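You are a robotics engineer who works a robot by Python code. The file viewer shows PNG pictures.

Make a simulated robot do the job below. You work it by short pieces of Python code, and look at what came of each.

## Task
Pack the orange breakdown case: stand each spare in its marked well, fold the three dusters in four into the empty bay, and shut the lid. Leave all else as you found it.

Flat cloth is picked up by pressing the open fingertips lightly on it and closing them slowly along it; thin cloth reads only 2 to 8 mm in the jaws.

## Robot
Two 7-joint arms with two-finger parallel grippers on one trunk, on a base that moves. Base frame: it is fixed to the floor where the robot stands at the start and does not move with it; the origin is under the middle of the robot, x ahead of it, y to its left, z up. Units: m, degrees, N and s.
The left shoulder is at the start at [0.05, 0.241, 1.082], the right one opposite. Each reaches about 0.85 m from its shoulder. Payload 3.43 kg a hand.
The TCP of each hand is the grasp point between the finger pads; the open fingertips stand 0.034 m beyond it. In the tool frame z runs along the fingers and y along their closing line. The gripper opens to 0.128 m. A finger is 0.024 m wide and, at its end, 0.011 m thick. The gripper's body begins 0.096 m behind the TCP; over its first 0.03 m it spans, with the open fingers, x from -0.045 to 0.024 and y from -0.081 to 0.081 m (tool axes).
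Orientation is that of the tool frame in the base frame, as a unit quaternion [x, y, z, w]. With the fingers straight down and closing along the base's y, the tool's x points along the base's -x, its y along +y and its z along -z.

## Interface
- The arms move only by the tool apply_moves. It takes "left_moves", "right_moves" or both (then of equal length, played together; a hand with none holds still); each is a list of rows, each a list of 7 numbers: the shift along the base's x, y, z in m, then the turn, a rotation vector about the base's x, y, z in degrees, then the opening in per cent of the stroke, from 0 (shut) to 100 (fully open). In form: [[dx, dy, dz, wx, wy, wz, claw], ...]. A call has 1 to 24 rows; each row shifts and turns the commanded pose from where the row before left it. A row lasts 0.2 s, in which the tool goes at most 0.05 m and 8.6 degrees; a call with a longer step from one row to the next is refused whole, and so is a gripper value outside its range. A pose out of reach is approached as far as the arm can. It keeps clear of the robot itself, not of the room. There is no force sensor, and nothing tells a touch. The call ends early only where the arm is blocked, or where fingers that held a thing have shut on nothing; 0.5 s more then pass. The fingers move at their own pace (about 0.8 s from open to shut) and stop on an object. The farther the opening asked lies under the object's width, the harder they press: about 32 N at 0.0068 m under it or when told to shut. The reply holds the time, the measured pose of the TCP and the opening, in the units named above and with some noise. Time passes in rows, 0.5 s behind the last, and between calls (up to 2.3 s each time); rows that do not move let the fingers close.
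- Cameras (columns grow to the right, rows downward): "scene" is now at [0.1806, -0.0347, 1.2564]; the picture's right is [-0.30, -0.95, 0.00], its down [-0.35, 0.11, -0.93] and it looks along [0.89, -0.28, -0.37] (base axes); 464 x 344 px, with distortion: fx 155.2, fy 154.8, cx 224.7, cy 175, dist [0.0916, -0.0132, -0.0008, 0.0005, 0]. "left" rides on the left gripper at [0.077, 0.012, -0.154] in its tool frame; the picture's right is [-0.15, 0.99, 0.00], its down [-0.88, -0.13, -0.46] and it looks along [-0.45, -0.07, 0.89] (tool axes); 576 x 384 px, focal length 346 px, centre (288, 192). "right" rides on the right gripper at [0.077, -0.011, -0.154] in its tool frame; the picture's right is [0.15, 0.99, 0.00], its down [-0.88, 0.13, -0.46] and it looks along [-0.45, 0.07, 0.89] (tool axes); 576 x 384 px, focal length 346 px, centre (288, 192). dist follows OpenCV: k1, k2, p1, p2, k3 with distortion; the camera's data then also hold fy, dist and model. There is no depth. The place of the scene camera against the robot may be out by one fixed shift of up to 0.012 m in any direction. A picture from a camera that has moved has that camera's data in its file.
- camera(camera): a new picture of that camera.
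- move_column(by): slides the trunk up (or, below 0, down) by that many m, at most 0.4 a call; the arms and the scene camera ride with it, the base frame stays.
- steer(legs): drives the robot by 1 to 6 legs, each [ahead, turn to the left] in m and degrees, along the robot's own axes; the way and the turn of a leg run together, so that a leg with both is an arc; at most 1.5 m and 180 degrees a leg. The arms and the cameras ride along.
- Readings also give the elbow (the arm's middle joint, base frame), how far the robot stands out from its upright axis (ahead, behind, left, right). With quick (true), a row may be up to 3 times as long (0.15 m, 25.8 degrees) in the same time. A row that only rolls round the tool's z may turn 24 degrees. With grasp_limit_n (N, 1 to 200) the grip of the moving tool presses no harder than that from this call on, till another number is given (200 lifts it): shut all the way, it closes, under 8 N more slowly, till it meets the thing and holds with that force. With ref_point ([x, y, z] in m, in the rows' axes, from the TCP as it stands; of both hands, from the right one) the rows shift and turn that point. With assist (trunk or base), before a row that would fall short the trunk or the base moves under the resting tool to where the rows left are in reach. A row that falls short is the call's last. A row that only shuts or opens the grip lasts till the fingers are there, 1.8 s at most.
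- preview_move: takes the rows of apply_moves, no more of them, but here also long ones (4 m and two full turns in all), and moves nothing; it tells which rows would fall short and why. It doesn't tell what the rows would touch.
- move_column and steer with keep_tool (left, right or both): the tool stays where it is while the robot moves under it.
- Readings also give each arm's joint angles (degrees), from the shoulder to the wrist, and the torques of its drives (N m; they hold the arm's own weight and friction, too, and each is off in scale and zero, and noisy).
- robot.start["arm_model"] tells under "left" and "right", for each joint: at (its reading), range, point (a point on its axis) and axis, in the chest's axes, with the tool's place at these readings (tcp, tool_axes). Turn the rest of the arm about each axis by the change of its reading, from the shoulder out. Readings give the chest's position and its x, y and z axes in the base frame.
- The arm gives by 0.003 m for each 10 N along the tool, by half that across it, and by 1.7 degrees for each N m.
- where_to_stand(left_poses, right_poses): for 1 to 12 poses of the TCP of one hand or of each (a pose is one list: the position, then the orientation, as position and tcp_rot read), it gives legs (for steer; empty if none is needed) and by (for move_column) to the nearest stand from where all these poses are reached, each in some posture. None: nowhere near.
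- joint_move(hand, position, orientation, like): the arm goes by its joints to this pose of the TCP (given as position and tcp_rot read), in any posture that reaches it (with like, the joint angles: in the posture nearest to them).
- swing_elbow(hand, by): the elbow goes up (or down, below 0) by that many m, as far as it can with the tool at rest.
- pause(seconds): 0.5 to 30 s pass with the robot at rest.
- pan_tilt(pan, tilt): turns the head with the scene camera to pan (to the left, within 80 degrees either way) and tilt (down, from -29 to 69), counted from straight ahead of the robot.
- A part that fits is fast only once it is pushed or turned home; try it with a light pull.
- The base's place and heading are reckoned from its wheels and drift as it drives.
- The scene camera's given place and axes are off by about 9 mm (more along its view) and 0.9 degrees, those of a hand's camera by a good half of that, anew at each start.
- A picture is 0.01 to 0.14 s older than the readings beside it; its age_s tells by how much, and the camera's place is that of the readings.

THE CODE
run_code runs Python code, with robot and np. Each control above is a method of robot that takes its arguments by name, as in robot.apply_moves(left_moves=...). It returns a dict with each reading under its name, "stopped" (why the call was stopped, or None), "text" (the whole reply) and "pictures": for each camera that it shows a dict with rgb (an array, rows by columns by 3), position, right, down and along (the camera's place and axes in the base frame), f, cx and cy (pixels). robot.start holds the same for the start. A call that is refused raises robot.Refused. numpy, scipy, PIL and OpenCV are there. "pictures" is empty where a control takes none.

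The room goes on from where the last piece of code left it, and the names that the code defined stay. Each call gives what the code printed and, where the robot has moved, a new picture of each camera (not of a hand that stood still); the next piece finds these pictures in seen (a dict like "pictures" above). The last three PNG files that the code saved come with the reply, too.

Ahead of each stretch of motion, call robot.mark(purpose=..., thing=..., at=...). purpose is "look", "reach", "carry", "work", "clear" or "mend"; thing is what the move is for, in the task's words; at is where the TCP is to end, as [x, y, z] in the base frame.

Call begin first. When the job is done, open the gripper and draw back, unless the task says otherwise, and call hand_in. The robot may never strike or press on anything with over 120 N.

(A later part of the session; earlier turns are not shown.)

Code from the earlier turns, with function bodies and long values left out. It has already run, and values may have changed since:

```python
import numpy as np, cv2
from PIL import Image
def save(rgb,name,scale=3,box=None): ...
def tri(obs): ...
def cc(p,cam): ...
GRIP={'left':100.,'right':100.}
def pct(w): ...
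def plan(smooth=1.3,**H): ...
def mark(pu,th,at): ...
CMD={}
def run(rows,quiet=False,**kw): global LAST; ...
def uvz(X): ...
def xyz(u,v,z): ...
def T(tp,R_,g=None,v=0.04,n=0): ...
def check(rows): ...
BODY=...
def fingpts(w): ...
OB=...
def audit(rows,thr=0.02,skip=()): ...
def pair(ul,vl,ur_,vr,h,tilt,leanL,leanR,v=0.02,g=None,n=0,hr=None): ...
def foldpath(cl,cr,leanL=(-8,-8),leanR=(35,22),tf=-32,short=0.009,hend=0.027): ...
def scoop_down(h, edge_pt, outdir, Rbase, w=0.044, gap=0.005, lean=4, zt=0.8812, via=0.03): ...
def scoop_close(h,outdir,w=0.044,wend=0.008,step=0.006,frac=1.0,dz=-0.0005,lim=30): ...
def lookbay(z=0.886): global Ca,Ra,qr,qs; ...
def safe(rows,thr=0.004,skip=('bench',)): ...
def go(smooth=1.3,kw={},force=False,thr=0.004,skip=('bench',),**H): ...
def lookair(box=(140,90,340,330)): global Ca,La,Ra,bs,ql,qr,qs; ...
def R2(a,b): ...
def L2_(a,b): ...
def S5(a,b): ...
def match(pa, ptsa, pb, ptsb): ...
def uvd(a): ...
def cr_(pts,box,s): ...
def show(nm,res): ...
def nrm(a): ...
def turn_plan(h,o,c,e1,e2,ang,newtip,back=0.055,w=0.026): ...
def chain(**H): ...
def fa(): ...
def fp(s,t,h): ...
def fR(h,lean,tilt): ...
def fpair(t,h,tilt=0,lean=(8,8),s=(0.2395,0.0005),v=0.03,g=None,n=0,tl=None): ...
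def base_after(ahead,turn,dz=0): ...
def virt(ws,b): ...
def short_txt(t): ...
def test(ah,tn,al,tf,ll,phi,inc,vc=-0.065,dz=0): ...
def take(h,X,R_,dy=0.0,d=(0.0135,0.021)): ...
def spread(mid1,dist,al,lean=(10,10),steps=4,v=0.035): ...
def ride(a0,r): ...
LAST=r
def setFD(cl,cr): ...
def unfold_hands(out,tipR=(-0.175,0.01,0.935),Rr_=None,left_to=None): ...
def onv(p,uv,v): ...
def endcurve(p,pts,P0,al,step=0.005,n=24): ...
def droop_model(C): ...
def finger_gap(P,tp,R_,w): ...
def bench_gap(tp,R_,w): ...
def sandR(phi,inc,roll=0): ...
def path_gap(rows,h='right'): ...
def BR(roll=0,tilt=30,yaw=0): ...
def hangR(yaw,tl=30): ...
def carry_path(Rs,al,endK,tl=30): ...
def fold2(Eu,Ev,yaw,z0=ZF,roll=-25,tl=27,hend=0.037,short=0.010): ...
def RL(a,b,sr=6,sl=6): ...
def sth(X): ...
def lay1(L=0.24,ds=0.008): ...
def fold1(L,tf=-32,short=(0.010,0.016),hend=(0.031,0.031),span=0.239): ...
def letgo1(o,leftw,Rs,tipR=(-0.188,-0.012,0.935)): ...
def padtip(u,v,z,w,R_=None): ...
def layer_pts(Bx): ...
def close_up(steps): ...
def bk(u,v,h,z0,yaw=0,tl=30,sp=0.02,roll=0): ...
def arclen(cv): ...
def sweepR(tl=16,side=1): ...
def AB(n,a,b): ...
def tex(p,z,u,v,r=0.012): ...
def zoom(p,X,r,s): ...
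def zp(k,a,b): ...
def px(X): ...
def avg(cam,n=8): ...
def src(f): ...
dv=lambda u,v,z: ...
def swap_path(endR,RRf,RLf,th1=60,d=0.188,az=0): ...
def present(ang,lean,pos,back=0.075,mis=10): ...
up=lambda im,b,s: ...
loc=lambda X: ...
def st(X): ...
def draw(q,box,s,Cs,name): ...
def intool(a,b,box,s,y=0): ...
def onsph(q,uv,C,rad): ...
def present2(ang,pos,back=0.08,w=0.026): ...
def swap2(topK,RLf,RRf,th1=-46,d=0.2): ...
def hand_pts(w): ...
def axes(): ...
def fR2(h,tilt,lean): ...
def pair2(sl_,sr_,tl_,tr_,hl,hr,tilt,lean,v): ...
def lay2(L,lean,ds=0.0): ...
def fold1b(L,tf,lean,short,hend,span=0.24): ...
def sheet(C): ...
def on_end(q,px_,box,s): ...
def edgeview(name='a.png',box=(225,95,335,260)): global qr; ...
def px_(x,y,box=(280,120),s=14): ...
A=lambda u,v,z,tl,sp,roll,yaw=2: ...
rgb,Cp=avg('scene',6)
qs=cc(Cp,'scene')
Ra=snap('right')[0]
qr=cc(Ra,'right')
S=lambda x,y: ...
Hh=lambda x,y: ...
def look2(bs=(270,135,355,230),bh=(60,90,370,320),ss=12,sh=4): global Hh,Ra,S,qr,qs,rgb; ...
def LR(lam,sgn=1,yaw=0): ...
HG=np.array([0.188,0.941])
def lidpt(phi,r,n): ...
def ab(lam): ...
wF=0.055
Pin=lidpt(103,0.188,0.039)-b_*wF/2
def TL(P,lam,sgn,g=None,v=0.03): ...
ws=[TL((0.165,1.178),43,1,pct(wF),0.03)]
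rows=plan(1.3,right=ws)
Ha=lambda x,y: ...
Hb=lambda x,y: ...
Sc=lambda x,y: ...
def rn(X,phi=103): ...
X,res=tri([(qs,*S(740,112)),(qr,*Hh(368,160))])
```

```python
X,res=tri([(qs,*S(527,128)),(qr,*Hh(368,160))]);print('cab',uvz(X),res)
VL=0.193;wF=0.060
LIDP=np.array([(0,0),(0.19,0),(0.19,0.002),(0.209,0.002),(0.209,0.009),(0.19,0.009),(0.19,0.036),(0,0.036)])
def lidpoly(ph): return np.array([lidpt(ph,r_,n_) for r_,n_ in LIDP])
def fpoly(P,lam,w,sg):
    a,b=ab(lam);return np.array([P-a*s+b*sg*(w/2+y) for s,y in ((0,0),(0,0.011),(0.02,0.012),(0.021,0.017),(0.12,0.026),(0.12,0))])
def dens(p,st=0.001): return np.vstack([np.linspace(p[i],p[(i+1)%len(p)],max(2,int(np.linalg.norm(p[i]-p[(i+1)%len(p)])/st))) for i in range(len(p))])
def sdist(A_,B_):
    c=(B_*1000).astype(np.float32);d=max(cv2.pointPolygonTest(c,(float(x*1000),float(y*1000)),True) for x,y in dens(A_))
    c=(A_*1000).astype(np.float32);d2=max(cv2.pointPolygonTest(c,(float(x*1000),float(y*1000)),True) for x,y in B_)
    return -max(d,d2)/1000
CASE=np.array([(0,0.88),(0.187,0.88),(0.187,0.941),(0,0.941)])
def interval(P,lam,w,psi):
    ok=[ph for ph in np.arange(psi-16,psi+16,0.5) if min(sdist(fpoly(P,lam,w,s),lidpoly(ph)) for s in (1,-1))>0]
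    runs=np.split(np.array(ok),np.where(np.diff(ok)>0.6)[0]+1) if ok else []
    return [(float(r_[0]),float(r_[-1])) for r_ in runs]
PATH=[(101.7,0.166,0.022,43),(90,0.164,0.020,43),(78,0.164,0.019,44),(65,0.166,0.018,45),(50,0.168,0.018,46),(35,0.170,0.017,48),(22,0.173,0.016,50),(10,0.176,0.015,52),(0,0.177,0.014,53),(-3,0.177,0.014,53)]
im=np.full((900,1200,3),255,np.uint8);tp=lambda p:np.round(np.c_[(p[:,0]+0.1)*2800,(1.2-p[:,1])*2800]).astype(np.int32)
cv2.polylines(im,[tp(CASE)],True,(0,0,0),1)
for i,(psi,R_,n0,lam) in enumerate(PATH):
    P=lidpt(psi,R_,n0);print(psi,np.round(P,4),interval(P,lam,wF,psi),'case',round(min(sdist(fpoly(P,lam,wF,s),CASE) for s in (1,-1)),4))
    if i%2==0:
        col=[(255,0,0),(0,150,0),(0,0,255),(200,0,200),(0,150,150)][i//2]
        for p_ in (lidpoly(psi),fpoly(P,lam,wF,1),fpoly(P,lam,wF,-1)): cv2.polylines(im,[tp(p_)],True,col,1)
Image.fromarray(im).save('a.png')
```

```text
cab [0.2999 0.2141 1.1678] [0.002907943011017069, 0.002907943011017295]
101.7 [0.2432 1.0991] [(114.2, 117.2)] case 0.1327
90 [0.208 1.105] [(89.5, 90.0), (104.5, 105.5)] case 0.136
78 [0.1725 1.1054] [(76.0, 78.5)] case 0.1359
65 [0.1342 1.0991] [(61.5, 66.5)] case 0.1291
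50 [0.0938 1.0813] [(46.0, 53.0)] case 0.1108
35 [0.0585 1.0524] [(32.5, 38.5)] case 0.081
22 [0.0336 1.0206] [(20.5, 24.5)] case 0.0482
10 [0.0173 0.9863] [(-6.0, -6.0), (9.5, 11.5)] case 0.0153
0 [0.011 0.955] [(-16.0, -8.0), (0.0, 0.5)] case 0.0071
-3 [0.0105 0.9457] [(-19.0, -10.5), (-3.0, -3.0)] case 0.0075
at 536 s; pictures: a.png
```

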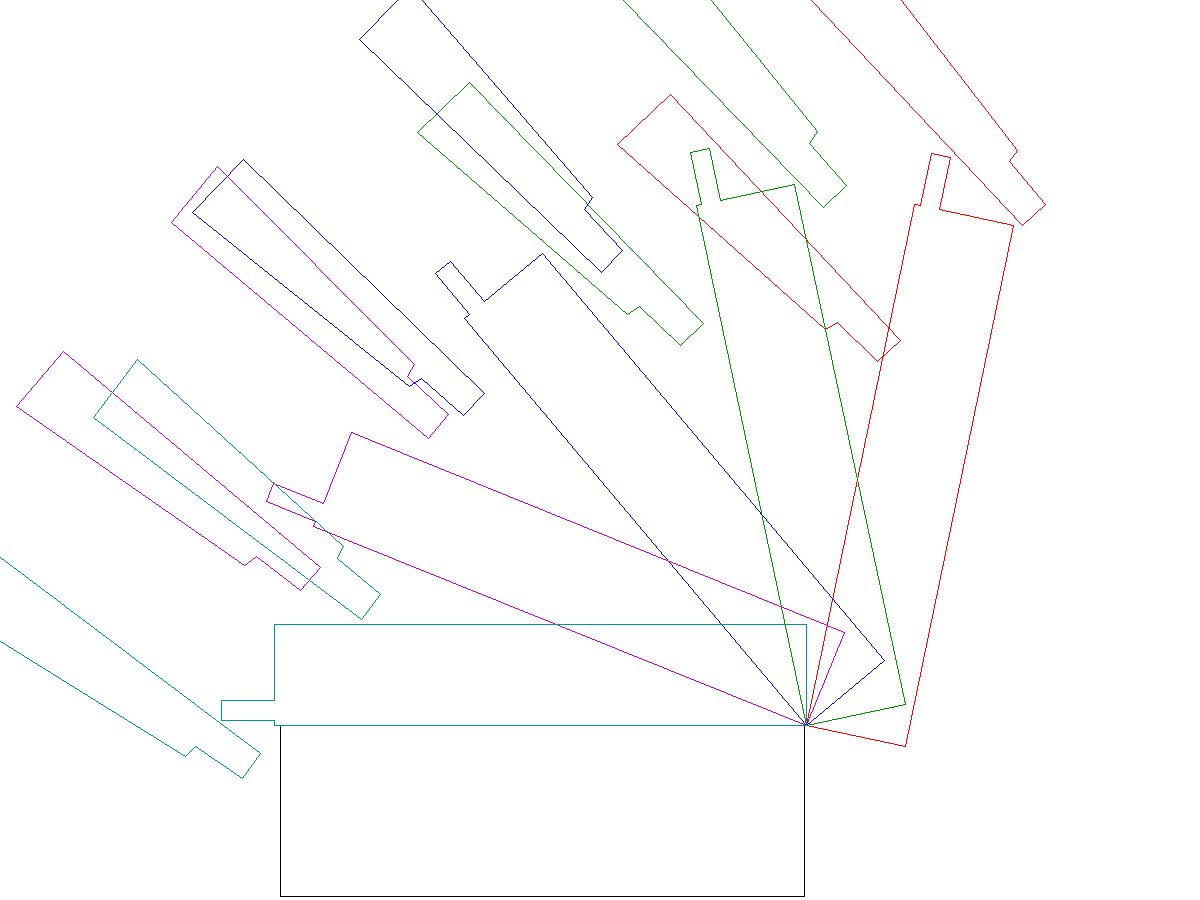

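```python
LIDP=np.array([(0,0),(0.003,0),(0.003,0.033),(0.187,0.033),(0.187,0),(0.19,0),(0.19,0.002),(0.209,0.002),(0.209,0.009),(0.19,0.009),(0.19,0.036),(0,0.036)])
wF=0.068
PATH=[(101.7,0.162,0.0215,43),(90,0.159,0.018,43),(78,0.160,0.018,44),(65,0.163,0.018,45),(50,0.166,0.018,46),(35,0.168,0.017,48),(22,0.171,0.016,51),(10,0.175,0.015,54),(3,0.177,0.014,55),(0,0.177,0.010,55)]
im=np.full((900,1200,3),255,np.uint8);cv2.polylines(im,[tp(CASE)],True,(0,0,0),1)
for i,(psi,R_,n0,lam) in enumerate(PATH):
    P=lidpt(psi,R_,n0);print(psi,np.round(P,4),interval(P,lam,wF,psi),'case',round(min(sdist(fpoly(P,lam,wF,s),CASE) for s in (1,-1)),4),[round(sdist(fpoly(P,lam,wF,s),lidpoly(psi)),4) for s in (1,-1)])
    if i in (0,2,4,6,9):
        col=[(255,0,0),(0,150,0),(0,0,255),(200,0,200),(0,150,150)][i//2]
        for p_ in (lidpoly(psi),fpoly(P,lam,wF,1),fpoly(P,lam,wF,-1)): cv2.polylines(im,[tp(p_)],True,col,1)
Image.fromarray(im).save('a.png')
P0=lidpt(*PATH[0][:3]);a_,b_=ab(43)
ws1=[TL(P0-a_*0.06+b_*0.003,43,1,pct(wF),0.025),TL(P0,43,1,pct(wF),0.016)]
rows=plan(1.0,right=ws1);print(check(rows));audit(rows,0.04)
print(chain(right=ws1+[TL(lidpt(p_[0],p_[1],p_[2]),p_[3],1) for p_ in PATH[1:]]))
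```

```text
101.7 [0.2419 1.0953] [(88.7, 102.7), (114.7, 117.2)] case 0.1255 [0.0028, 0.0311]
90 [0.206 1.1  ] [(75.0, 89.5), (104.5, 105.5)] case 0.1283 [-0.0003, 0.0399]
78 [0.1723 1.1012] [(67.0, 79.0)] case 0.129 [0.0028, 0.033]
65 [0.1354 1.0963] [(57.0, 67.5)] case 0.1235 [0.0079, 0.0253]
50 [0.0951 1.0797] [(44.5, 54.0)] case 0.1064 [0.0136, 0.0183]
35 [0.0601 1.0513] [(31.5, 40.0)] case 0.0768 [0.0147, 0.0141]
22 [0.0354 1.0199] [(19.5, 26.0)] case 0.0439 [0.0125, 0.0095]
10 [0.0183 0.9862] [(8.0, 13.0)] case 0.012 [0.0096, 0.0074]
3 [0.012  0.9642] [(-13.0, -6.5), (1.0, 5.0)] case 0.0075 [0.0068, 0.0069]
0 [0.011 0.951] [(-16.0, -10.5), (-3.0, 0.5)] case 0.0085 [0.0019, 0.0091]
every row is in reach
right 7 {'cabinet': (0.0245, 6), 'lid': (-0.0135, 5)}
every row is in reach
at 536 s; pictures: scene, a.png
```

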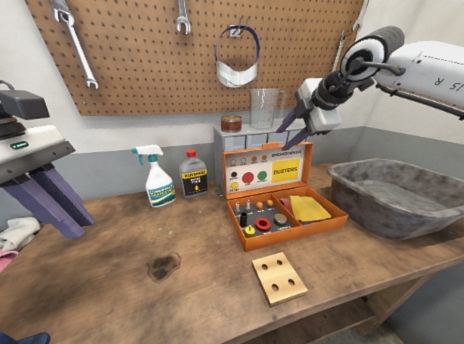

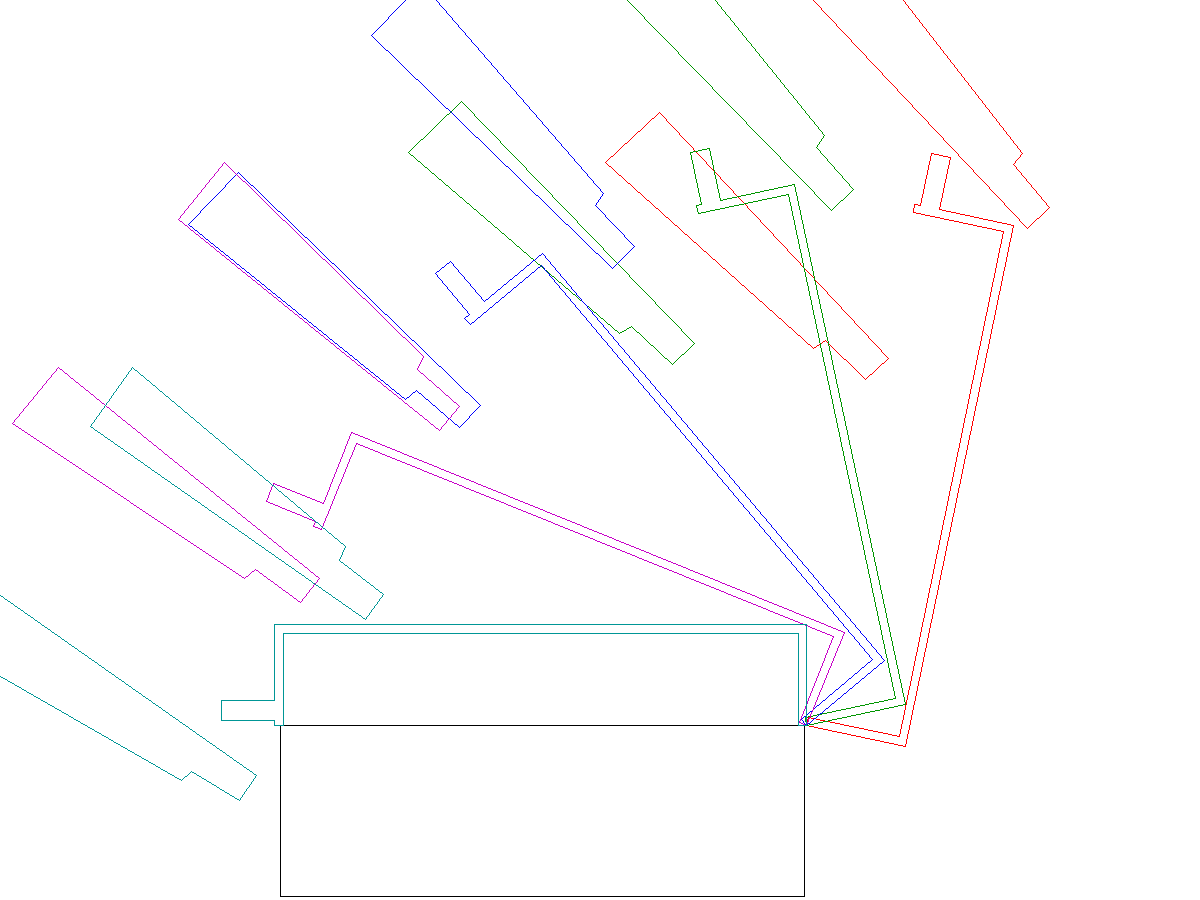

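```python
ws1=[TL(P0-a_*0.06+b_*0.005,43,1,pct(wF),0.025),TL(P0+b_*0.003,43,1,pct(wF),0.016)]
mark('reach','lid',ws1[-1]['p'])
go(right=ws1,smooth=1.0,skip=('bench','lid'))
look2((215,100,345,230),(0,0,576,384),8,2)
print({k:LAST[k] for k in LAST if 'right' in k})
```

```text
right t 538.1 N 7 [ 0.838  -0.1151  1.1278] err [-3.  -2.2  5.6] w 0.0674 q [98.3, 26.2, -84.5, 53.0, -100.4, 59.0, 107.1] cz 1.1916
{'right_position': [0.838, -0.1151, 1.1278], 'right_tcp_rot': [-0.616, 0.693, -0.274, 0.257], 'right_grip_width': 0.0674, 'right_joint angles': [98.3, 26.2, -84.5, 53.0, -100.4, 59.0, 107.1], 'right_joint torques': [12.02, -2.44, 3.76, -1.02, -0.27, -1.56, -0.02], 'right_elbow': [0.383, -0.124, 1.235], "right joints allow a turn about the tool's z of": [60.0, -280.0]}
at 538 s; pictures: scene, right, a.png, b.png
```

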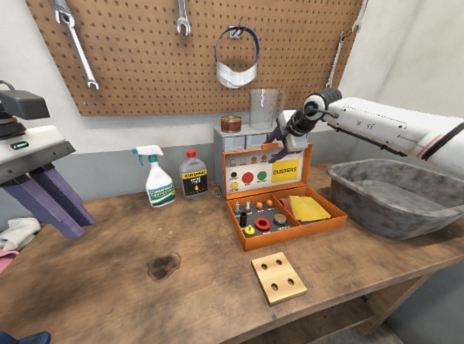

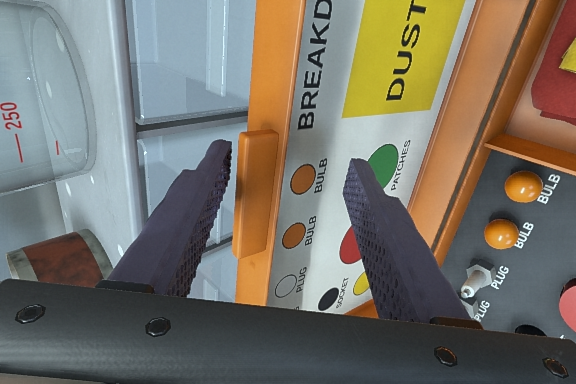

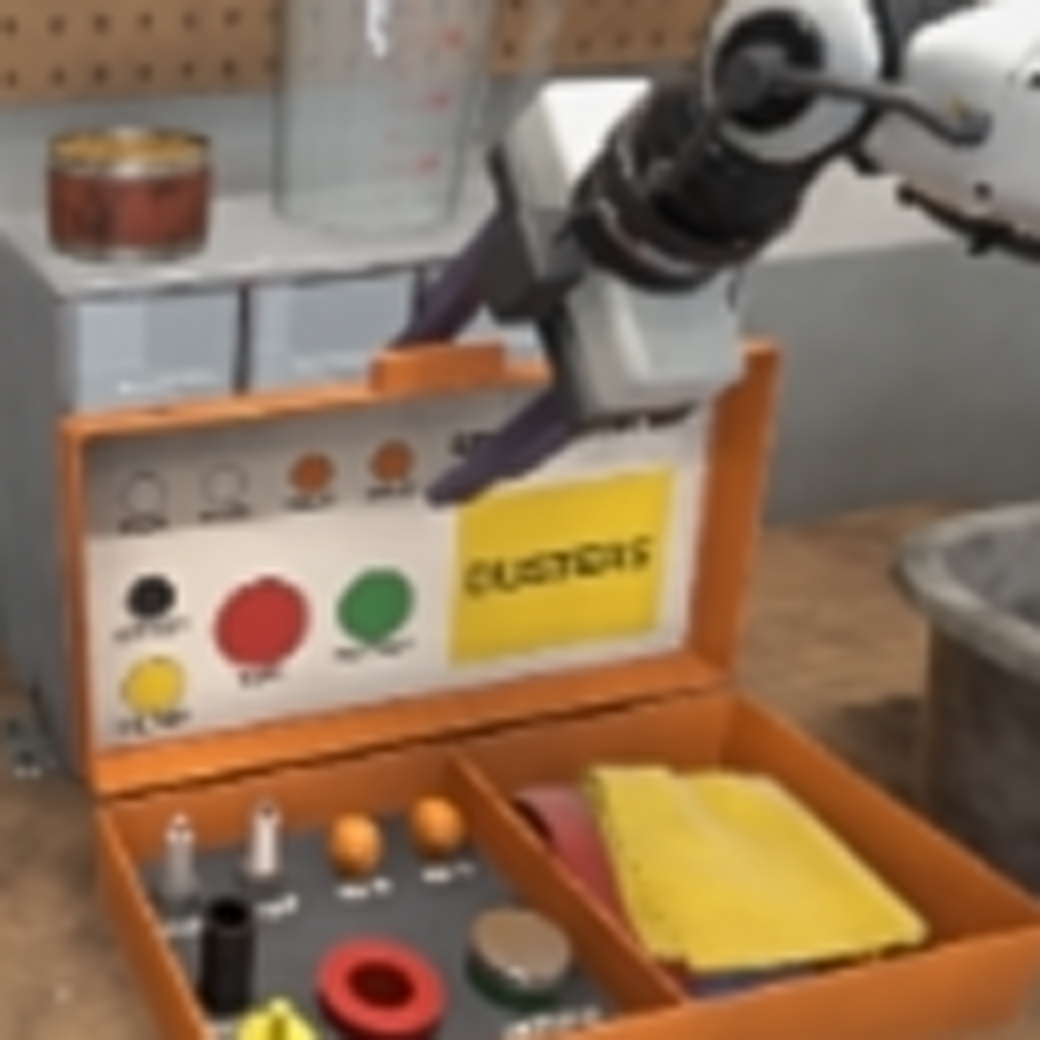

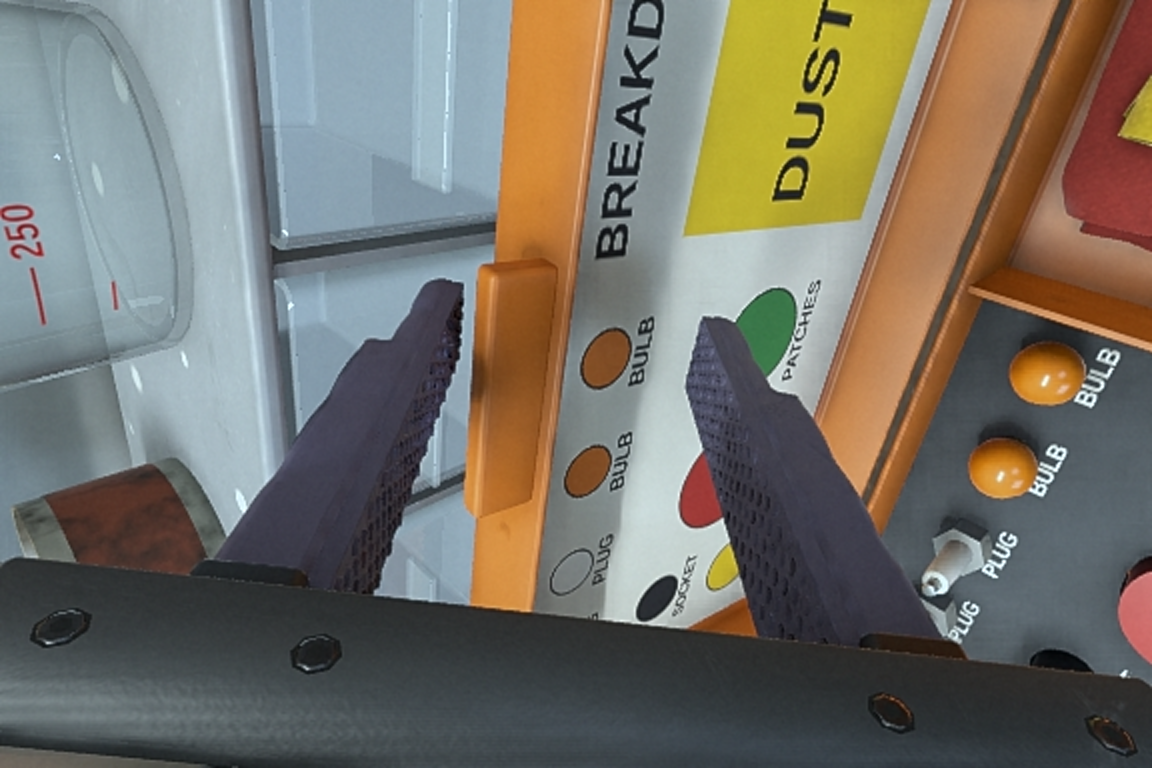

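```python
print(LAST['text'][:1500])
rc=robot.camera(camera='right');print(rc['text'][:900])
p_=rc['pictures']['right'];Rc=CMD['right'][1]
print('tcp from cam',np.array(p_['position'])-Rc.apply([0.077,-0.011,-0.154]),'CMD',CMD['right'][0])
save(p_['rgb'],'a.png',6,(150,60,300,280))
```

```text
time_s: 538.1
left_position: [0.6735, 0.4453, 1.1369]
left_tcp_rot: [-0.567, 0.819, -0.053, -0.069]
left_grip_width: 0.0149
left_joint angles: [140.3, 54.8, -123.6, 100.3, -54.3, 88.8, -53.2]
left_joint torques: [11.69, -4.08, 4.78, -2.04, 0.37, -0.02, 0.02]
left_elbow: [0.513, 0.725, 1.333]
right_position: [0.838, -0.1151, 1.1278]
right_tcp_rot: [-0.616, 0.693, -0.274, 0.257]
right_grip_width: 0.0674
right_joint angles: [98.3, 26.2, -84.5, 53.0, -100.4, 59.0, 107.1]
right_joint torques: [12.02, -2.44, 3.76, -1.02, -0.27, -1.56, -0.02]
right_elbow: [0.383, -0.124, 1.235]
right joints allow a turn about the tool's z of: [60.0, -280.0]
trunk travel left (down, up): [-0.363, 0.038]
robot x, y, heading: [0.1829, 0.3251, -18.9]
stands out: [0.82, 0.28, 0.56, 0.42]
chest position: [0.1819, 0.3253, 1.1916]
chest axes: [[0.9461, -0.3238, 0.0023], [0.3238, 0.9461, 0.0003], [-0.0022, 0.0005, 1.0]]
head pan, tilt: [-2.9, 30.0]
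taken
tcp from cam [ 0.8357 -0.1177  1.1246] CMD [ 0.841  -0.1129  1.1222]
at 538 s; pictures: a.png
```

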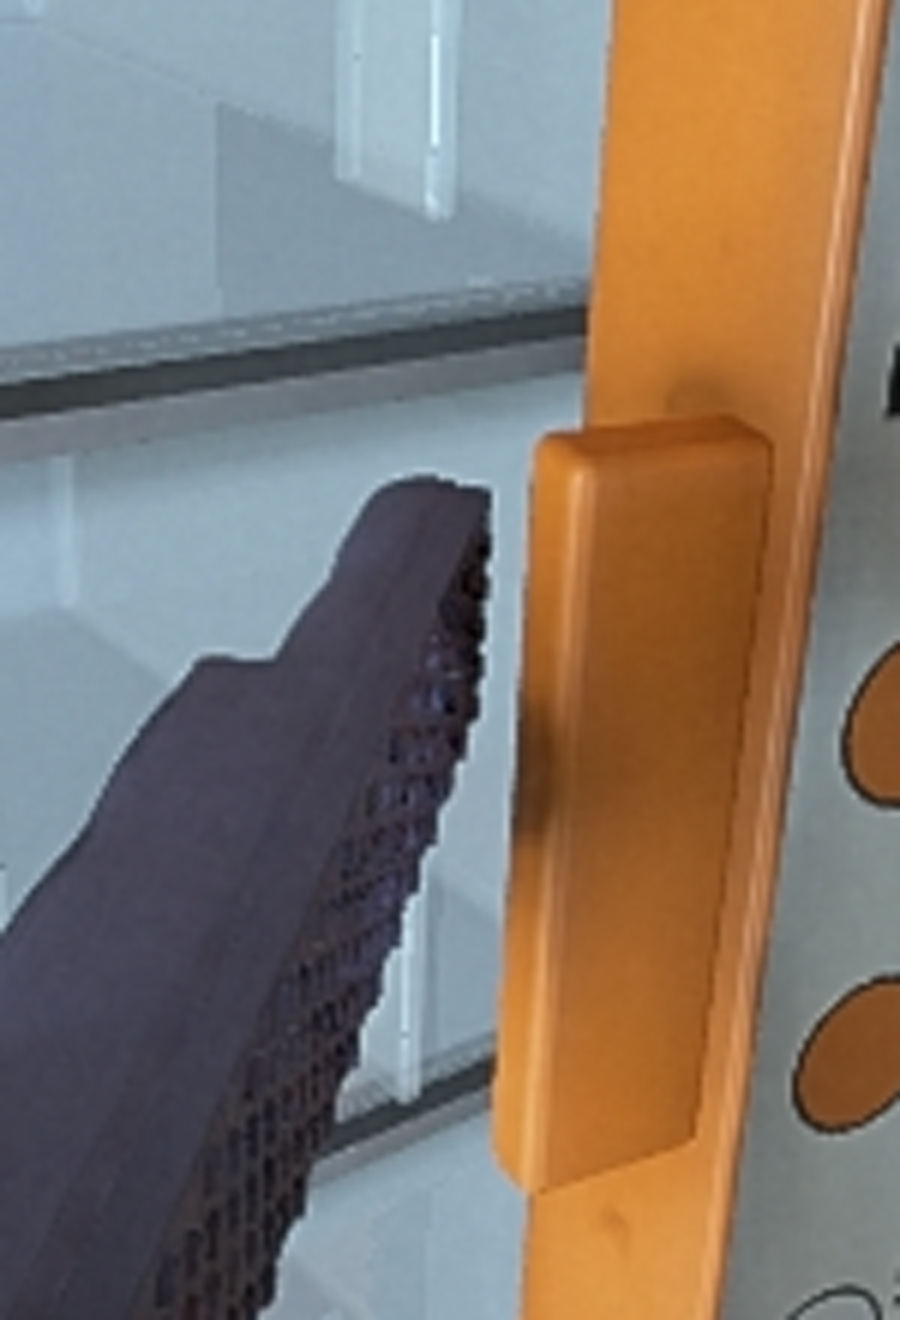

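```python
PATH2=[(95,0.161,0.019,43,.008),(88,0.159,0.018,43,.013),(78,0.160,0.018,44,.017),(65,0.163,0.018,45,.02),(50,0.166,0.018,46,.022),(35,0.168,0.017,48,.022),(22,0.172,0.016,51,.02),(10,0.177,0.015,54,.015),(3,0.179,0.014,55,.009),(0,0.179,0.011,55,.006)]
ws=[TL(lidpt(*p_[:3]),p_[3],1,pct(wF),p_[4]) for p_ in PATH2]
rows=plan(1.0,right=ws);print(check(rows));audit(rows,0.03,skip=('lid',))
mark('work','lid',ws[-1]['p'])
go(right=ws,smooth=1.0,skip=('bench','lid'))
look2((215,160,365,280),(0,0,576,384),8,2)
print({k:LAST[k] for k in LAST if 'right' in k})
```

```text
every row is in reach
right 23 {'front': (-0.0002, 22), 'div': (-0.0002, 22), 'cabinet': (0.0262, 0)}
Traceback (most recent call last):
  File "code326", line 5, in <module>
    go(right=ws,smooth=1.0,skip=('bench','lid'))
    ~~^^^^^^^^^^^^^^^^^^^^^^^^^^^^^^^^^^^^^^^^^^
  File "code85", line 14, in go
    if ('every row' not in txt or bad) and not force: raise RuntimeError('not moved: '+txt+str(bad))
                                                      ^^^^^^^^^^^^^^^^^^^^^^^^^^^^^^^^^^^^^^^^^^^^^^
RuntimeError: not moved: every row is in reach{('right', 'front'): (-0.0002, 22), ('right', 'div'): (-0.0002, 22)}
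at 538 s; pictures: scene
```

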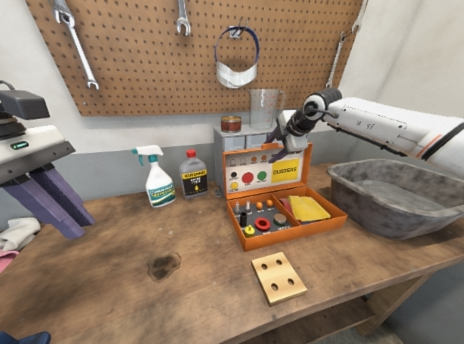

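```python
print(OB['front'],OB['div'])
Rl=ws[-1]['R'];pl=ws[-1]['p']
for sy in (1,-1):
    for y in (0.034,0.045): print(sy,y,uvz(pl+Rl.apply([0,sy*y,0.034])))
```

```text
((0, 0.004), (0, 0.379), 0.941) ((0, 0.187), (0.197, 0.206), 0.941)
1 0.034 [-0.0105  0.193   0.9241]
1 0.045 [-0.0168  0.193   0.9151]
-1 0.034 [0.0285 0.193  0.9799]
-1 0.045 [0.0348 0.193  0.9889]
at 538 s; pictures: none, as the robot has not moved
```

```python
print(rows['right'][-1],GRIP,pct(wF))
Pq=Rl.apply(np.vstack([BODY,fingpts(wF)]))+pl;Q=np.array([uvz(x) for x in Pq]);m_=(Q[:,2]<0.95)&(Q[:,0]>-0.02);print(Q[m_])
```

```text
[-0.00023169016514845708, 2.2717419316725662e-05, -0.0029394700481202296, 0.0, 0.0, 0.0, 53.125] {'left': 11.71875, 'right': 53.125} 53.125
[[-0.0129  0.181   0.9486]
 [-0.0063  0.181   0.944 ]
 [ 0.0002  0.181   0.9394]
 [-0.0174  0.181   0.9143]
 [-0.0129  0.193   0.9486]
 [-0.0063  0.193   0.944 ]
 [ 0.0002  0.193   0.9394]
 [-0.0174  0.193   0.9143]
 [-0.0129  0.205   0.9486]
 [-0.0063  0.205   0.944 ]
 [ 0.0002  0.205   0.9394]
 [-0.0174  0.205   0.9143]]
at 538 s; pictures: none, as the robot has not moved
```

```python
mark('work','lid',ws[-1]['p'])
go(right=ws,smooth=1.0,skip=('bench','lid','front','div'))
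look2((215,160,365,280),(0,0,576,384),8,2)
print({k:LAST[k] for k in LAST if 'right' in k})
```

```text
right t 543.0 N 23 [ 0.6037 -0.0908  0.9721] err [ 1.3 -1.3  0.6] w 0.068 q [77.0, 72.9, -93.8, 126.4, -153.7, 44.6, 159.1] cz 1.1918
{'right_position': [0.6037, -0.0908, 0.9721], 'right_tcp_rot': [-0.588, 0.661, -0.341, 0.317], 'right_grip_width': 0.068, 'right_joint angles': [77.0, 72.9, -93.8, 126.4, -153.7, 44.6, 159.1], 'right_joint torques': [7.6, 1.87, 6.29, -0.33, -0.42, -0.32, 0.0], 'right_elbow': [0.161, -0.229, 1.166], "right joints allow a turn about the tool's z of": [20.0, -350.0]}
at 543 s; pictures: scene, right, a.png, b.png
```

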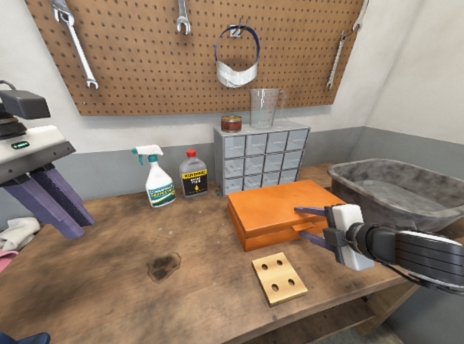

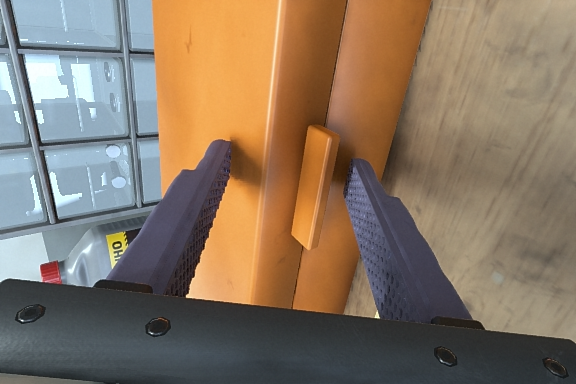

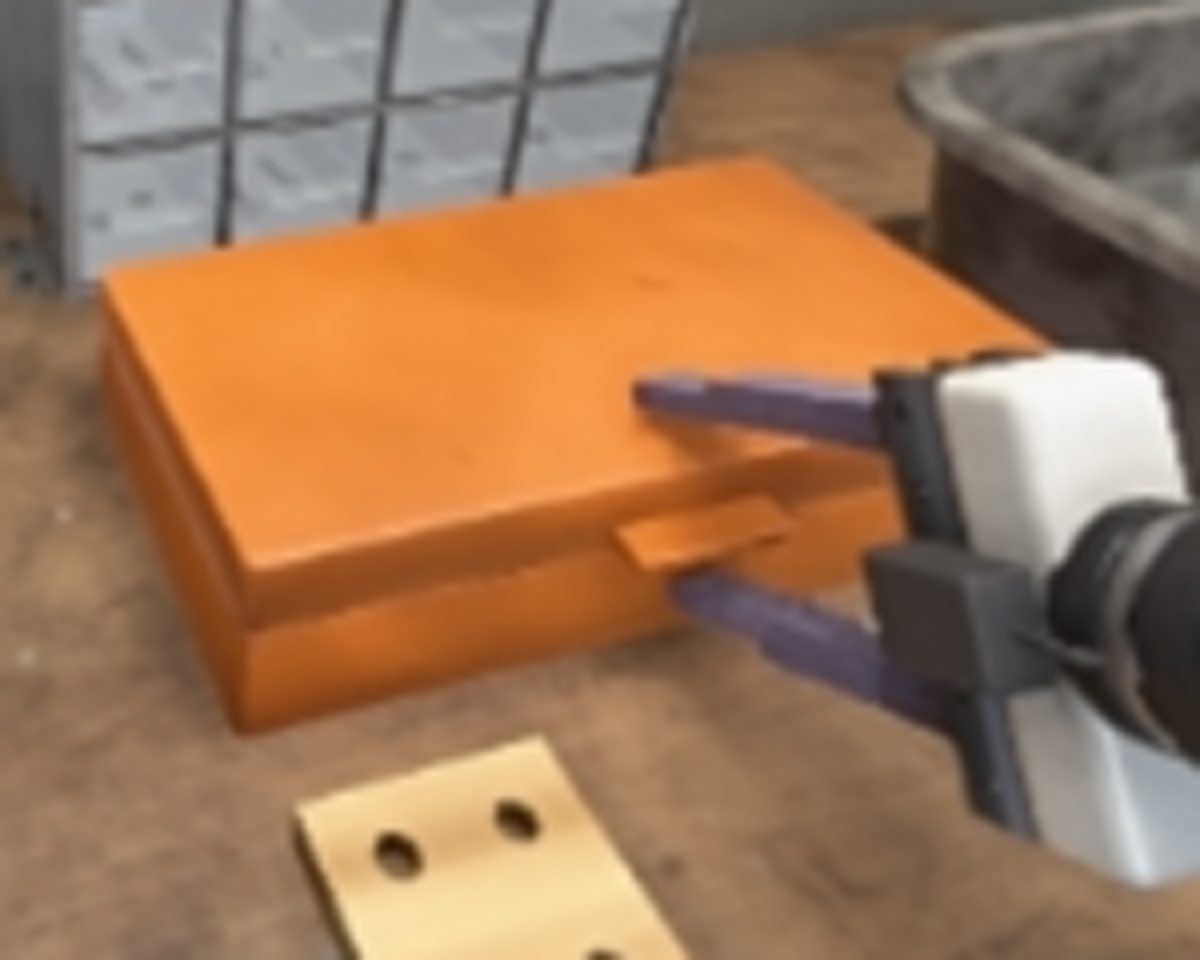

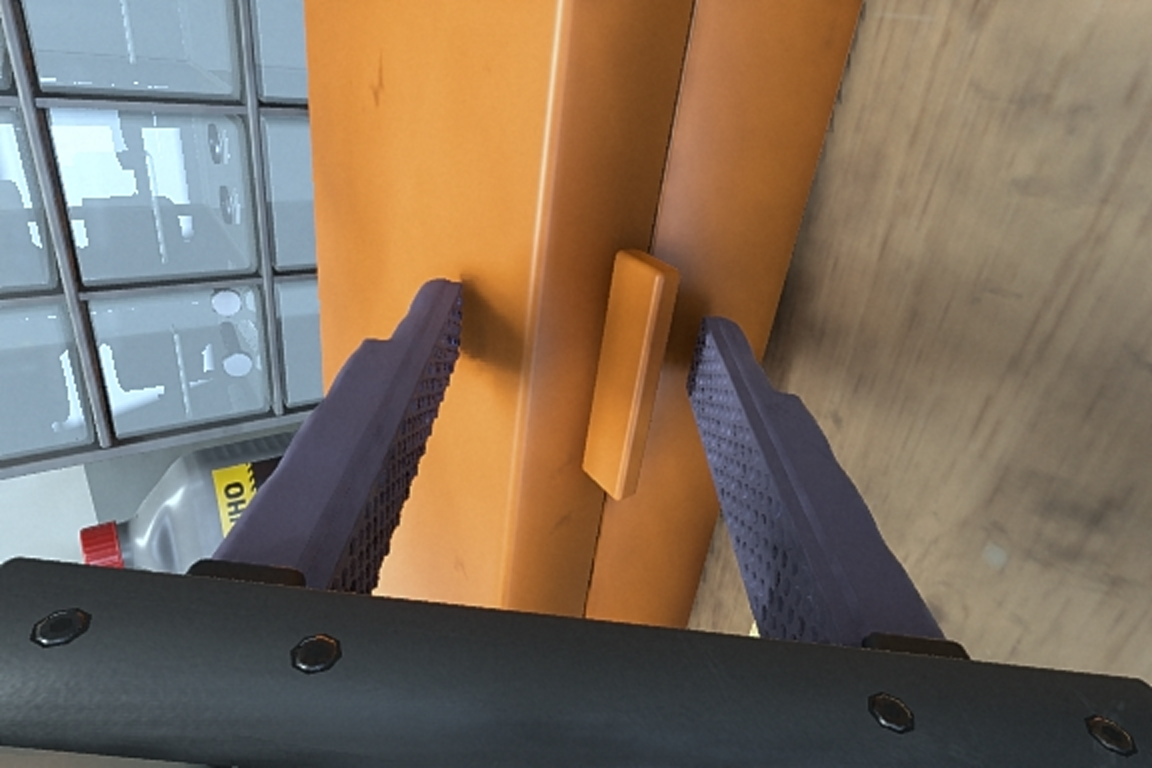

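```python
Pe=lidpt(0,0.179,0.011);a_,b_=ab(55)
wp=[TL(Pe+np.array([0,-0.009]),55,1,pct(wF),0.005)]
rows=plan(1.0,right=wp);print(check(rows))
mark('work','lid',wp[-1]['p'])
r=run(rows)
print(r['right_joint torques'])
look2((215,160,365,280),(200,0,420,330),8,4)
wo=[TL(Pe,55,1,pct(wF),0.009),TL(Pe-a_*0.04,54,1,pct(wF),0.018),T(xyz(-0.045,0.21,1.03),LR(47,1),pct(wF),0.028),T(xyz(-0.05,0.24,1.10),LR(40,1),pct(wF),0.028)]
rows=plan(1.0,right=wo);print(check(rows))
```

```text
every row is in reach
right t 543.8 N 3 [ 0.6037 -0.0909  0.9692] err [ 1.3 -1.4  6.7] w 0.0691 q [75.5, 72.9, -93.6, 126.2, -156.8, 43.9, 160.6] cz 1.1919
[3.62, 3.01, 2.74, -1.03, 0.54, 0.41, 0.15]
every row is in reach
at 544 s; pictures: scene, a.png, b.png
```

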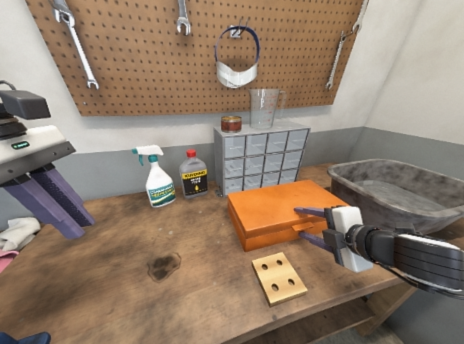

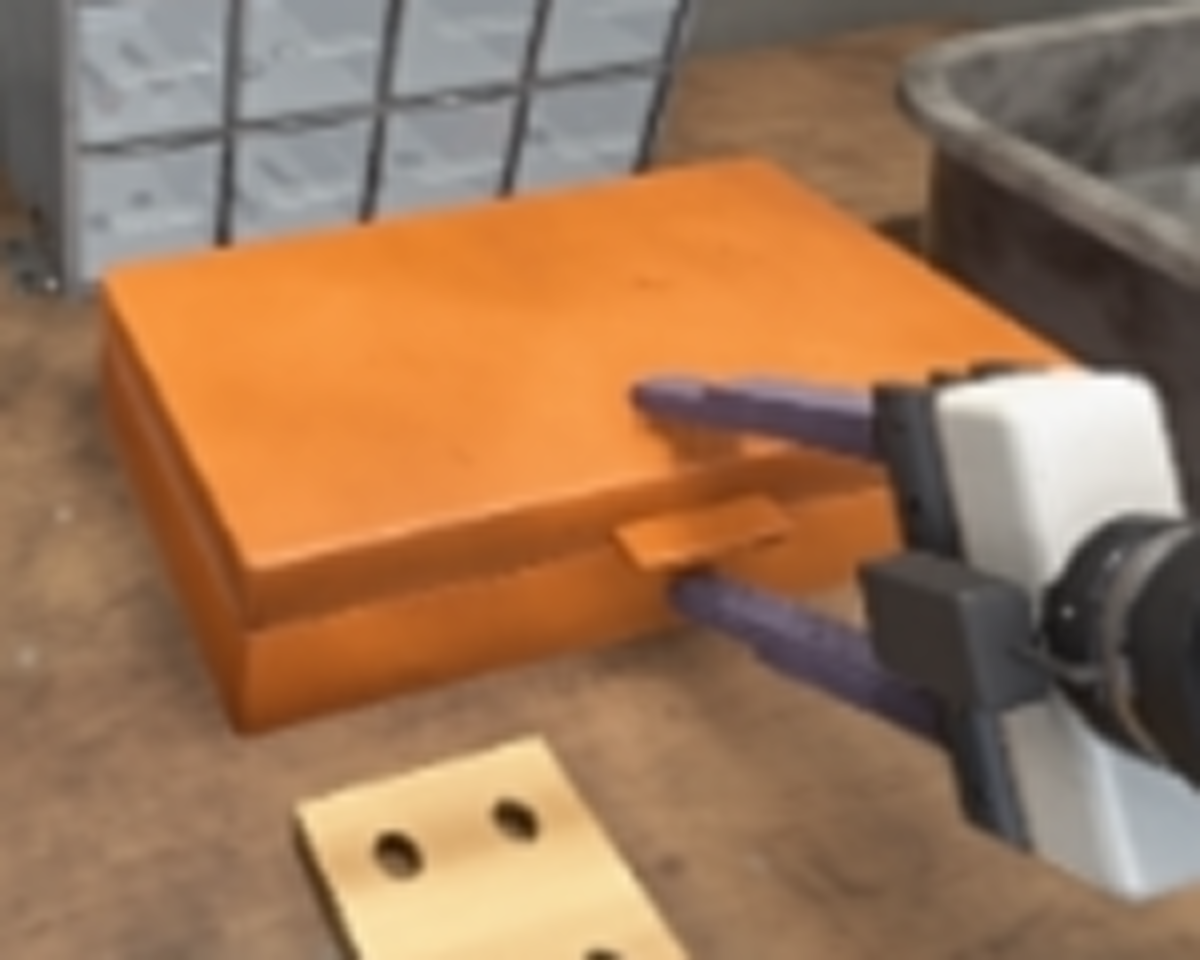

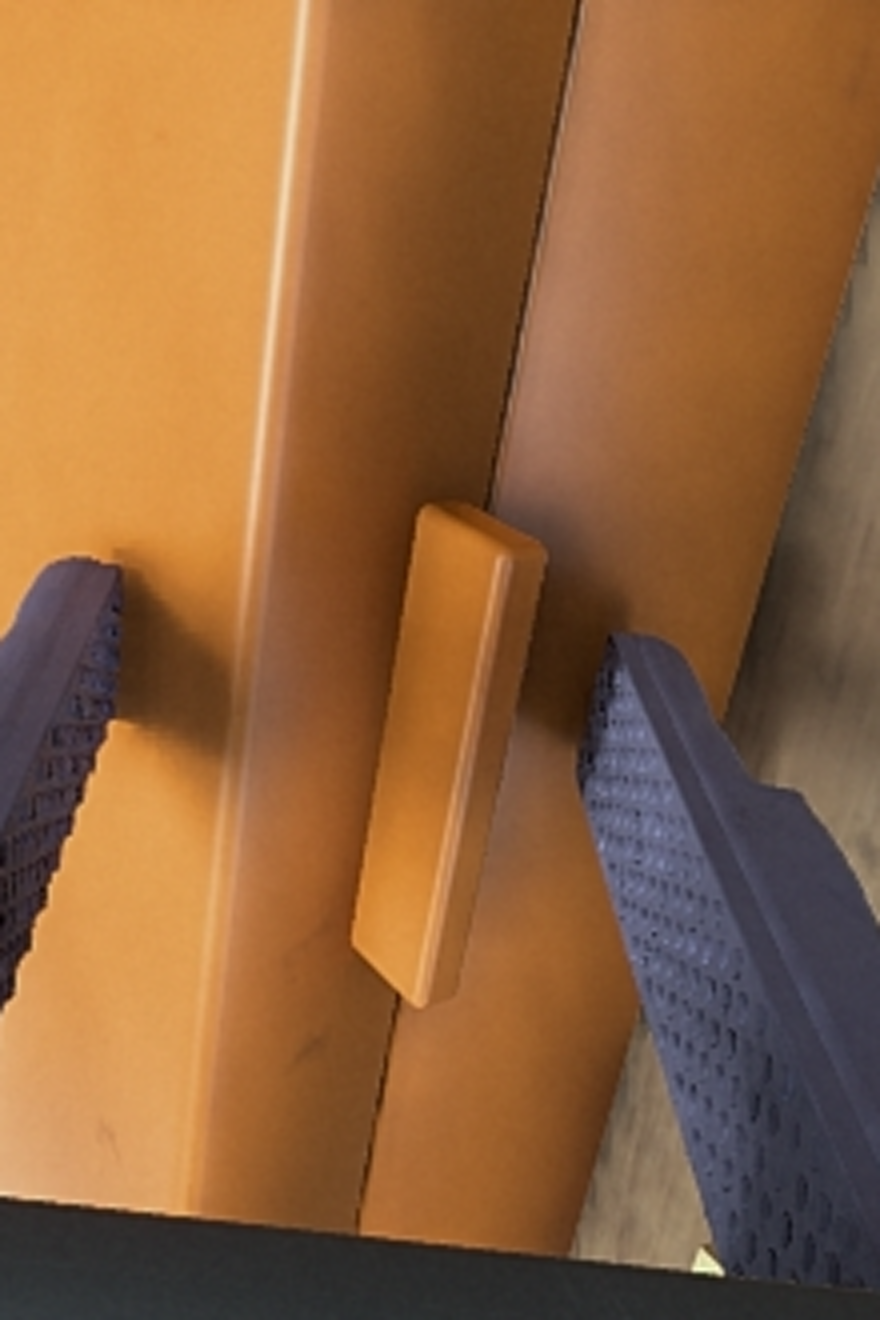

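```python
N=len(rows['right']);rows['left']=[[0.,0.,0.,0.,0.,0.,float(pct(wF))] for _ in range(N)]
print(check(rows))
mark('clear','lid',wo[-1]['p'])
r=run(rows)
rgb,Cp=avg('scene',6);qs=cc(Cp,'scene');save(rgb,'a.png',3);save(rgb,'b.png',6,(200,80,400,320))
save(robot.start['pictures']['scene']['rgb'],'c.png',3)
```

```text
every row is in reach
right t 546.2 N 10 [ 0.5461 -0.1327  1.1264] err [ 1.  -1.6  0.4] w 0.068 q [98.3, 78.4, -75.6, 121.4, -96.8, 73.4, 122.8] cz 1.1917
left t 546.2 N 10 [0.6758 0.4453 1.1358] err [0.5 0.7 2.3] w 0.0676 q [140.1, 54.7, -123.5, 100.0, -54.2, 89.0, -53.3] cz 1.1917
at 546 s; pictures: scene, right, left, a.png, b.png, c.png
```

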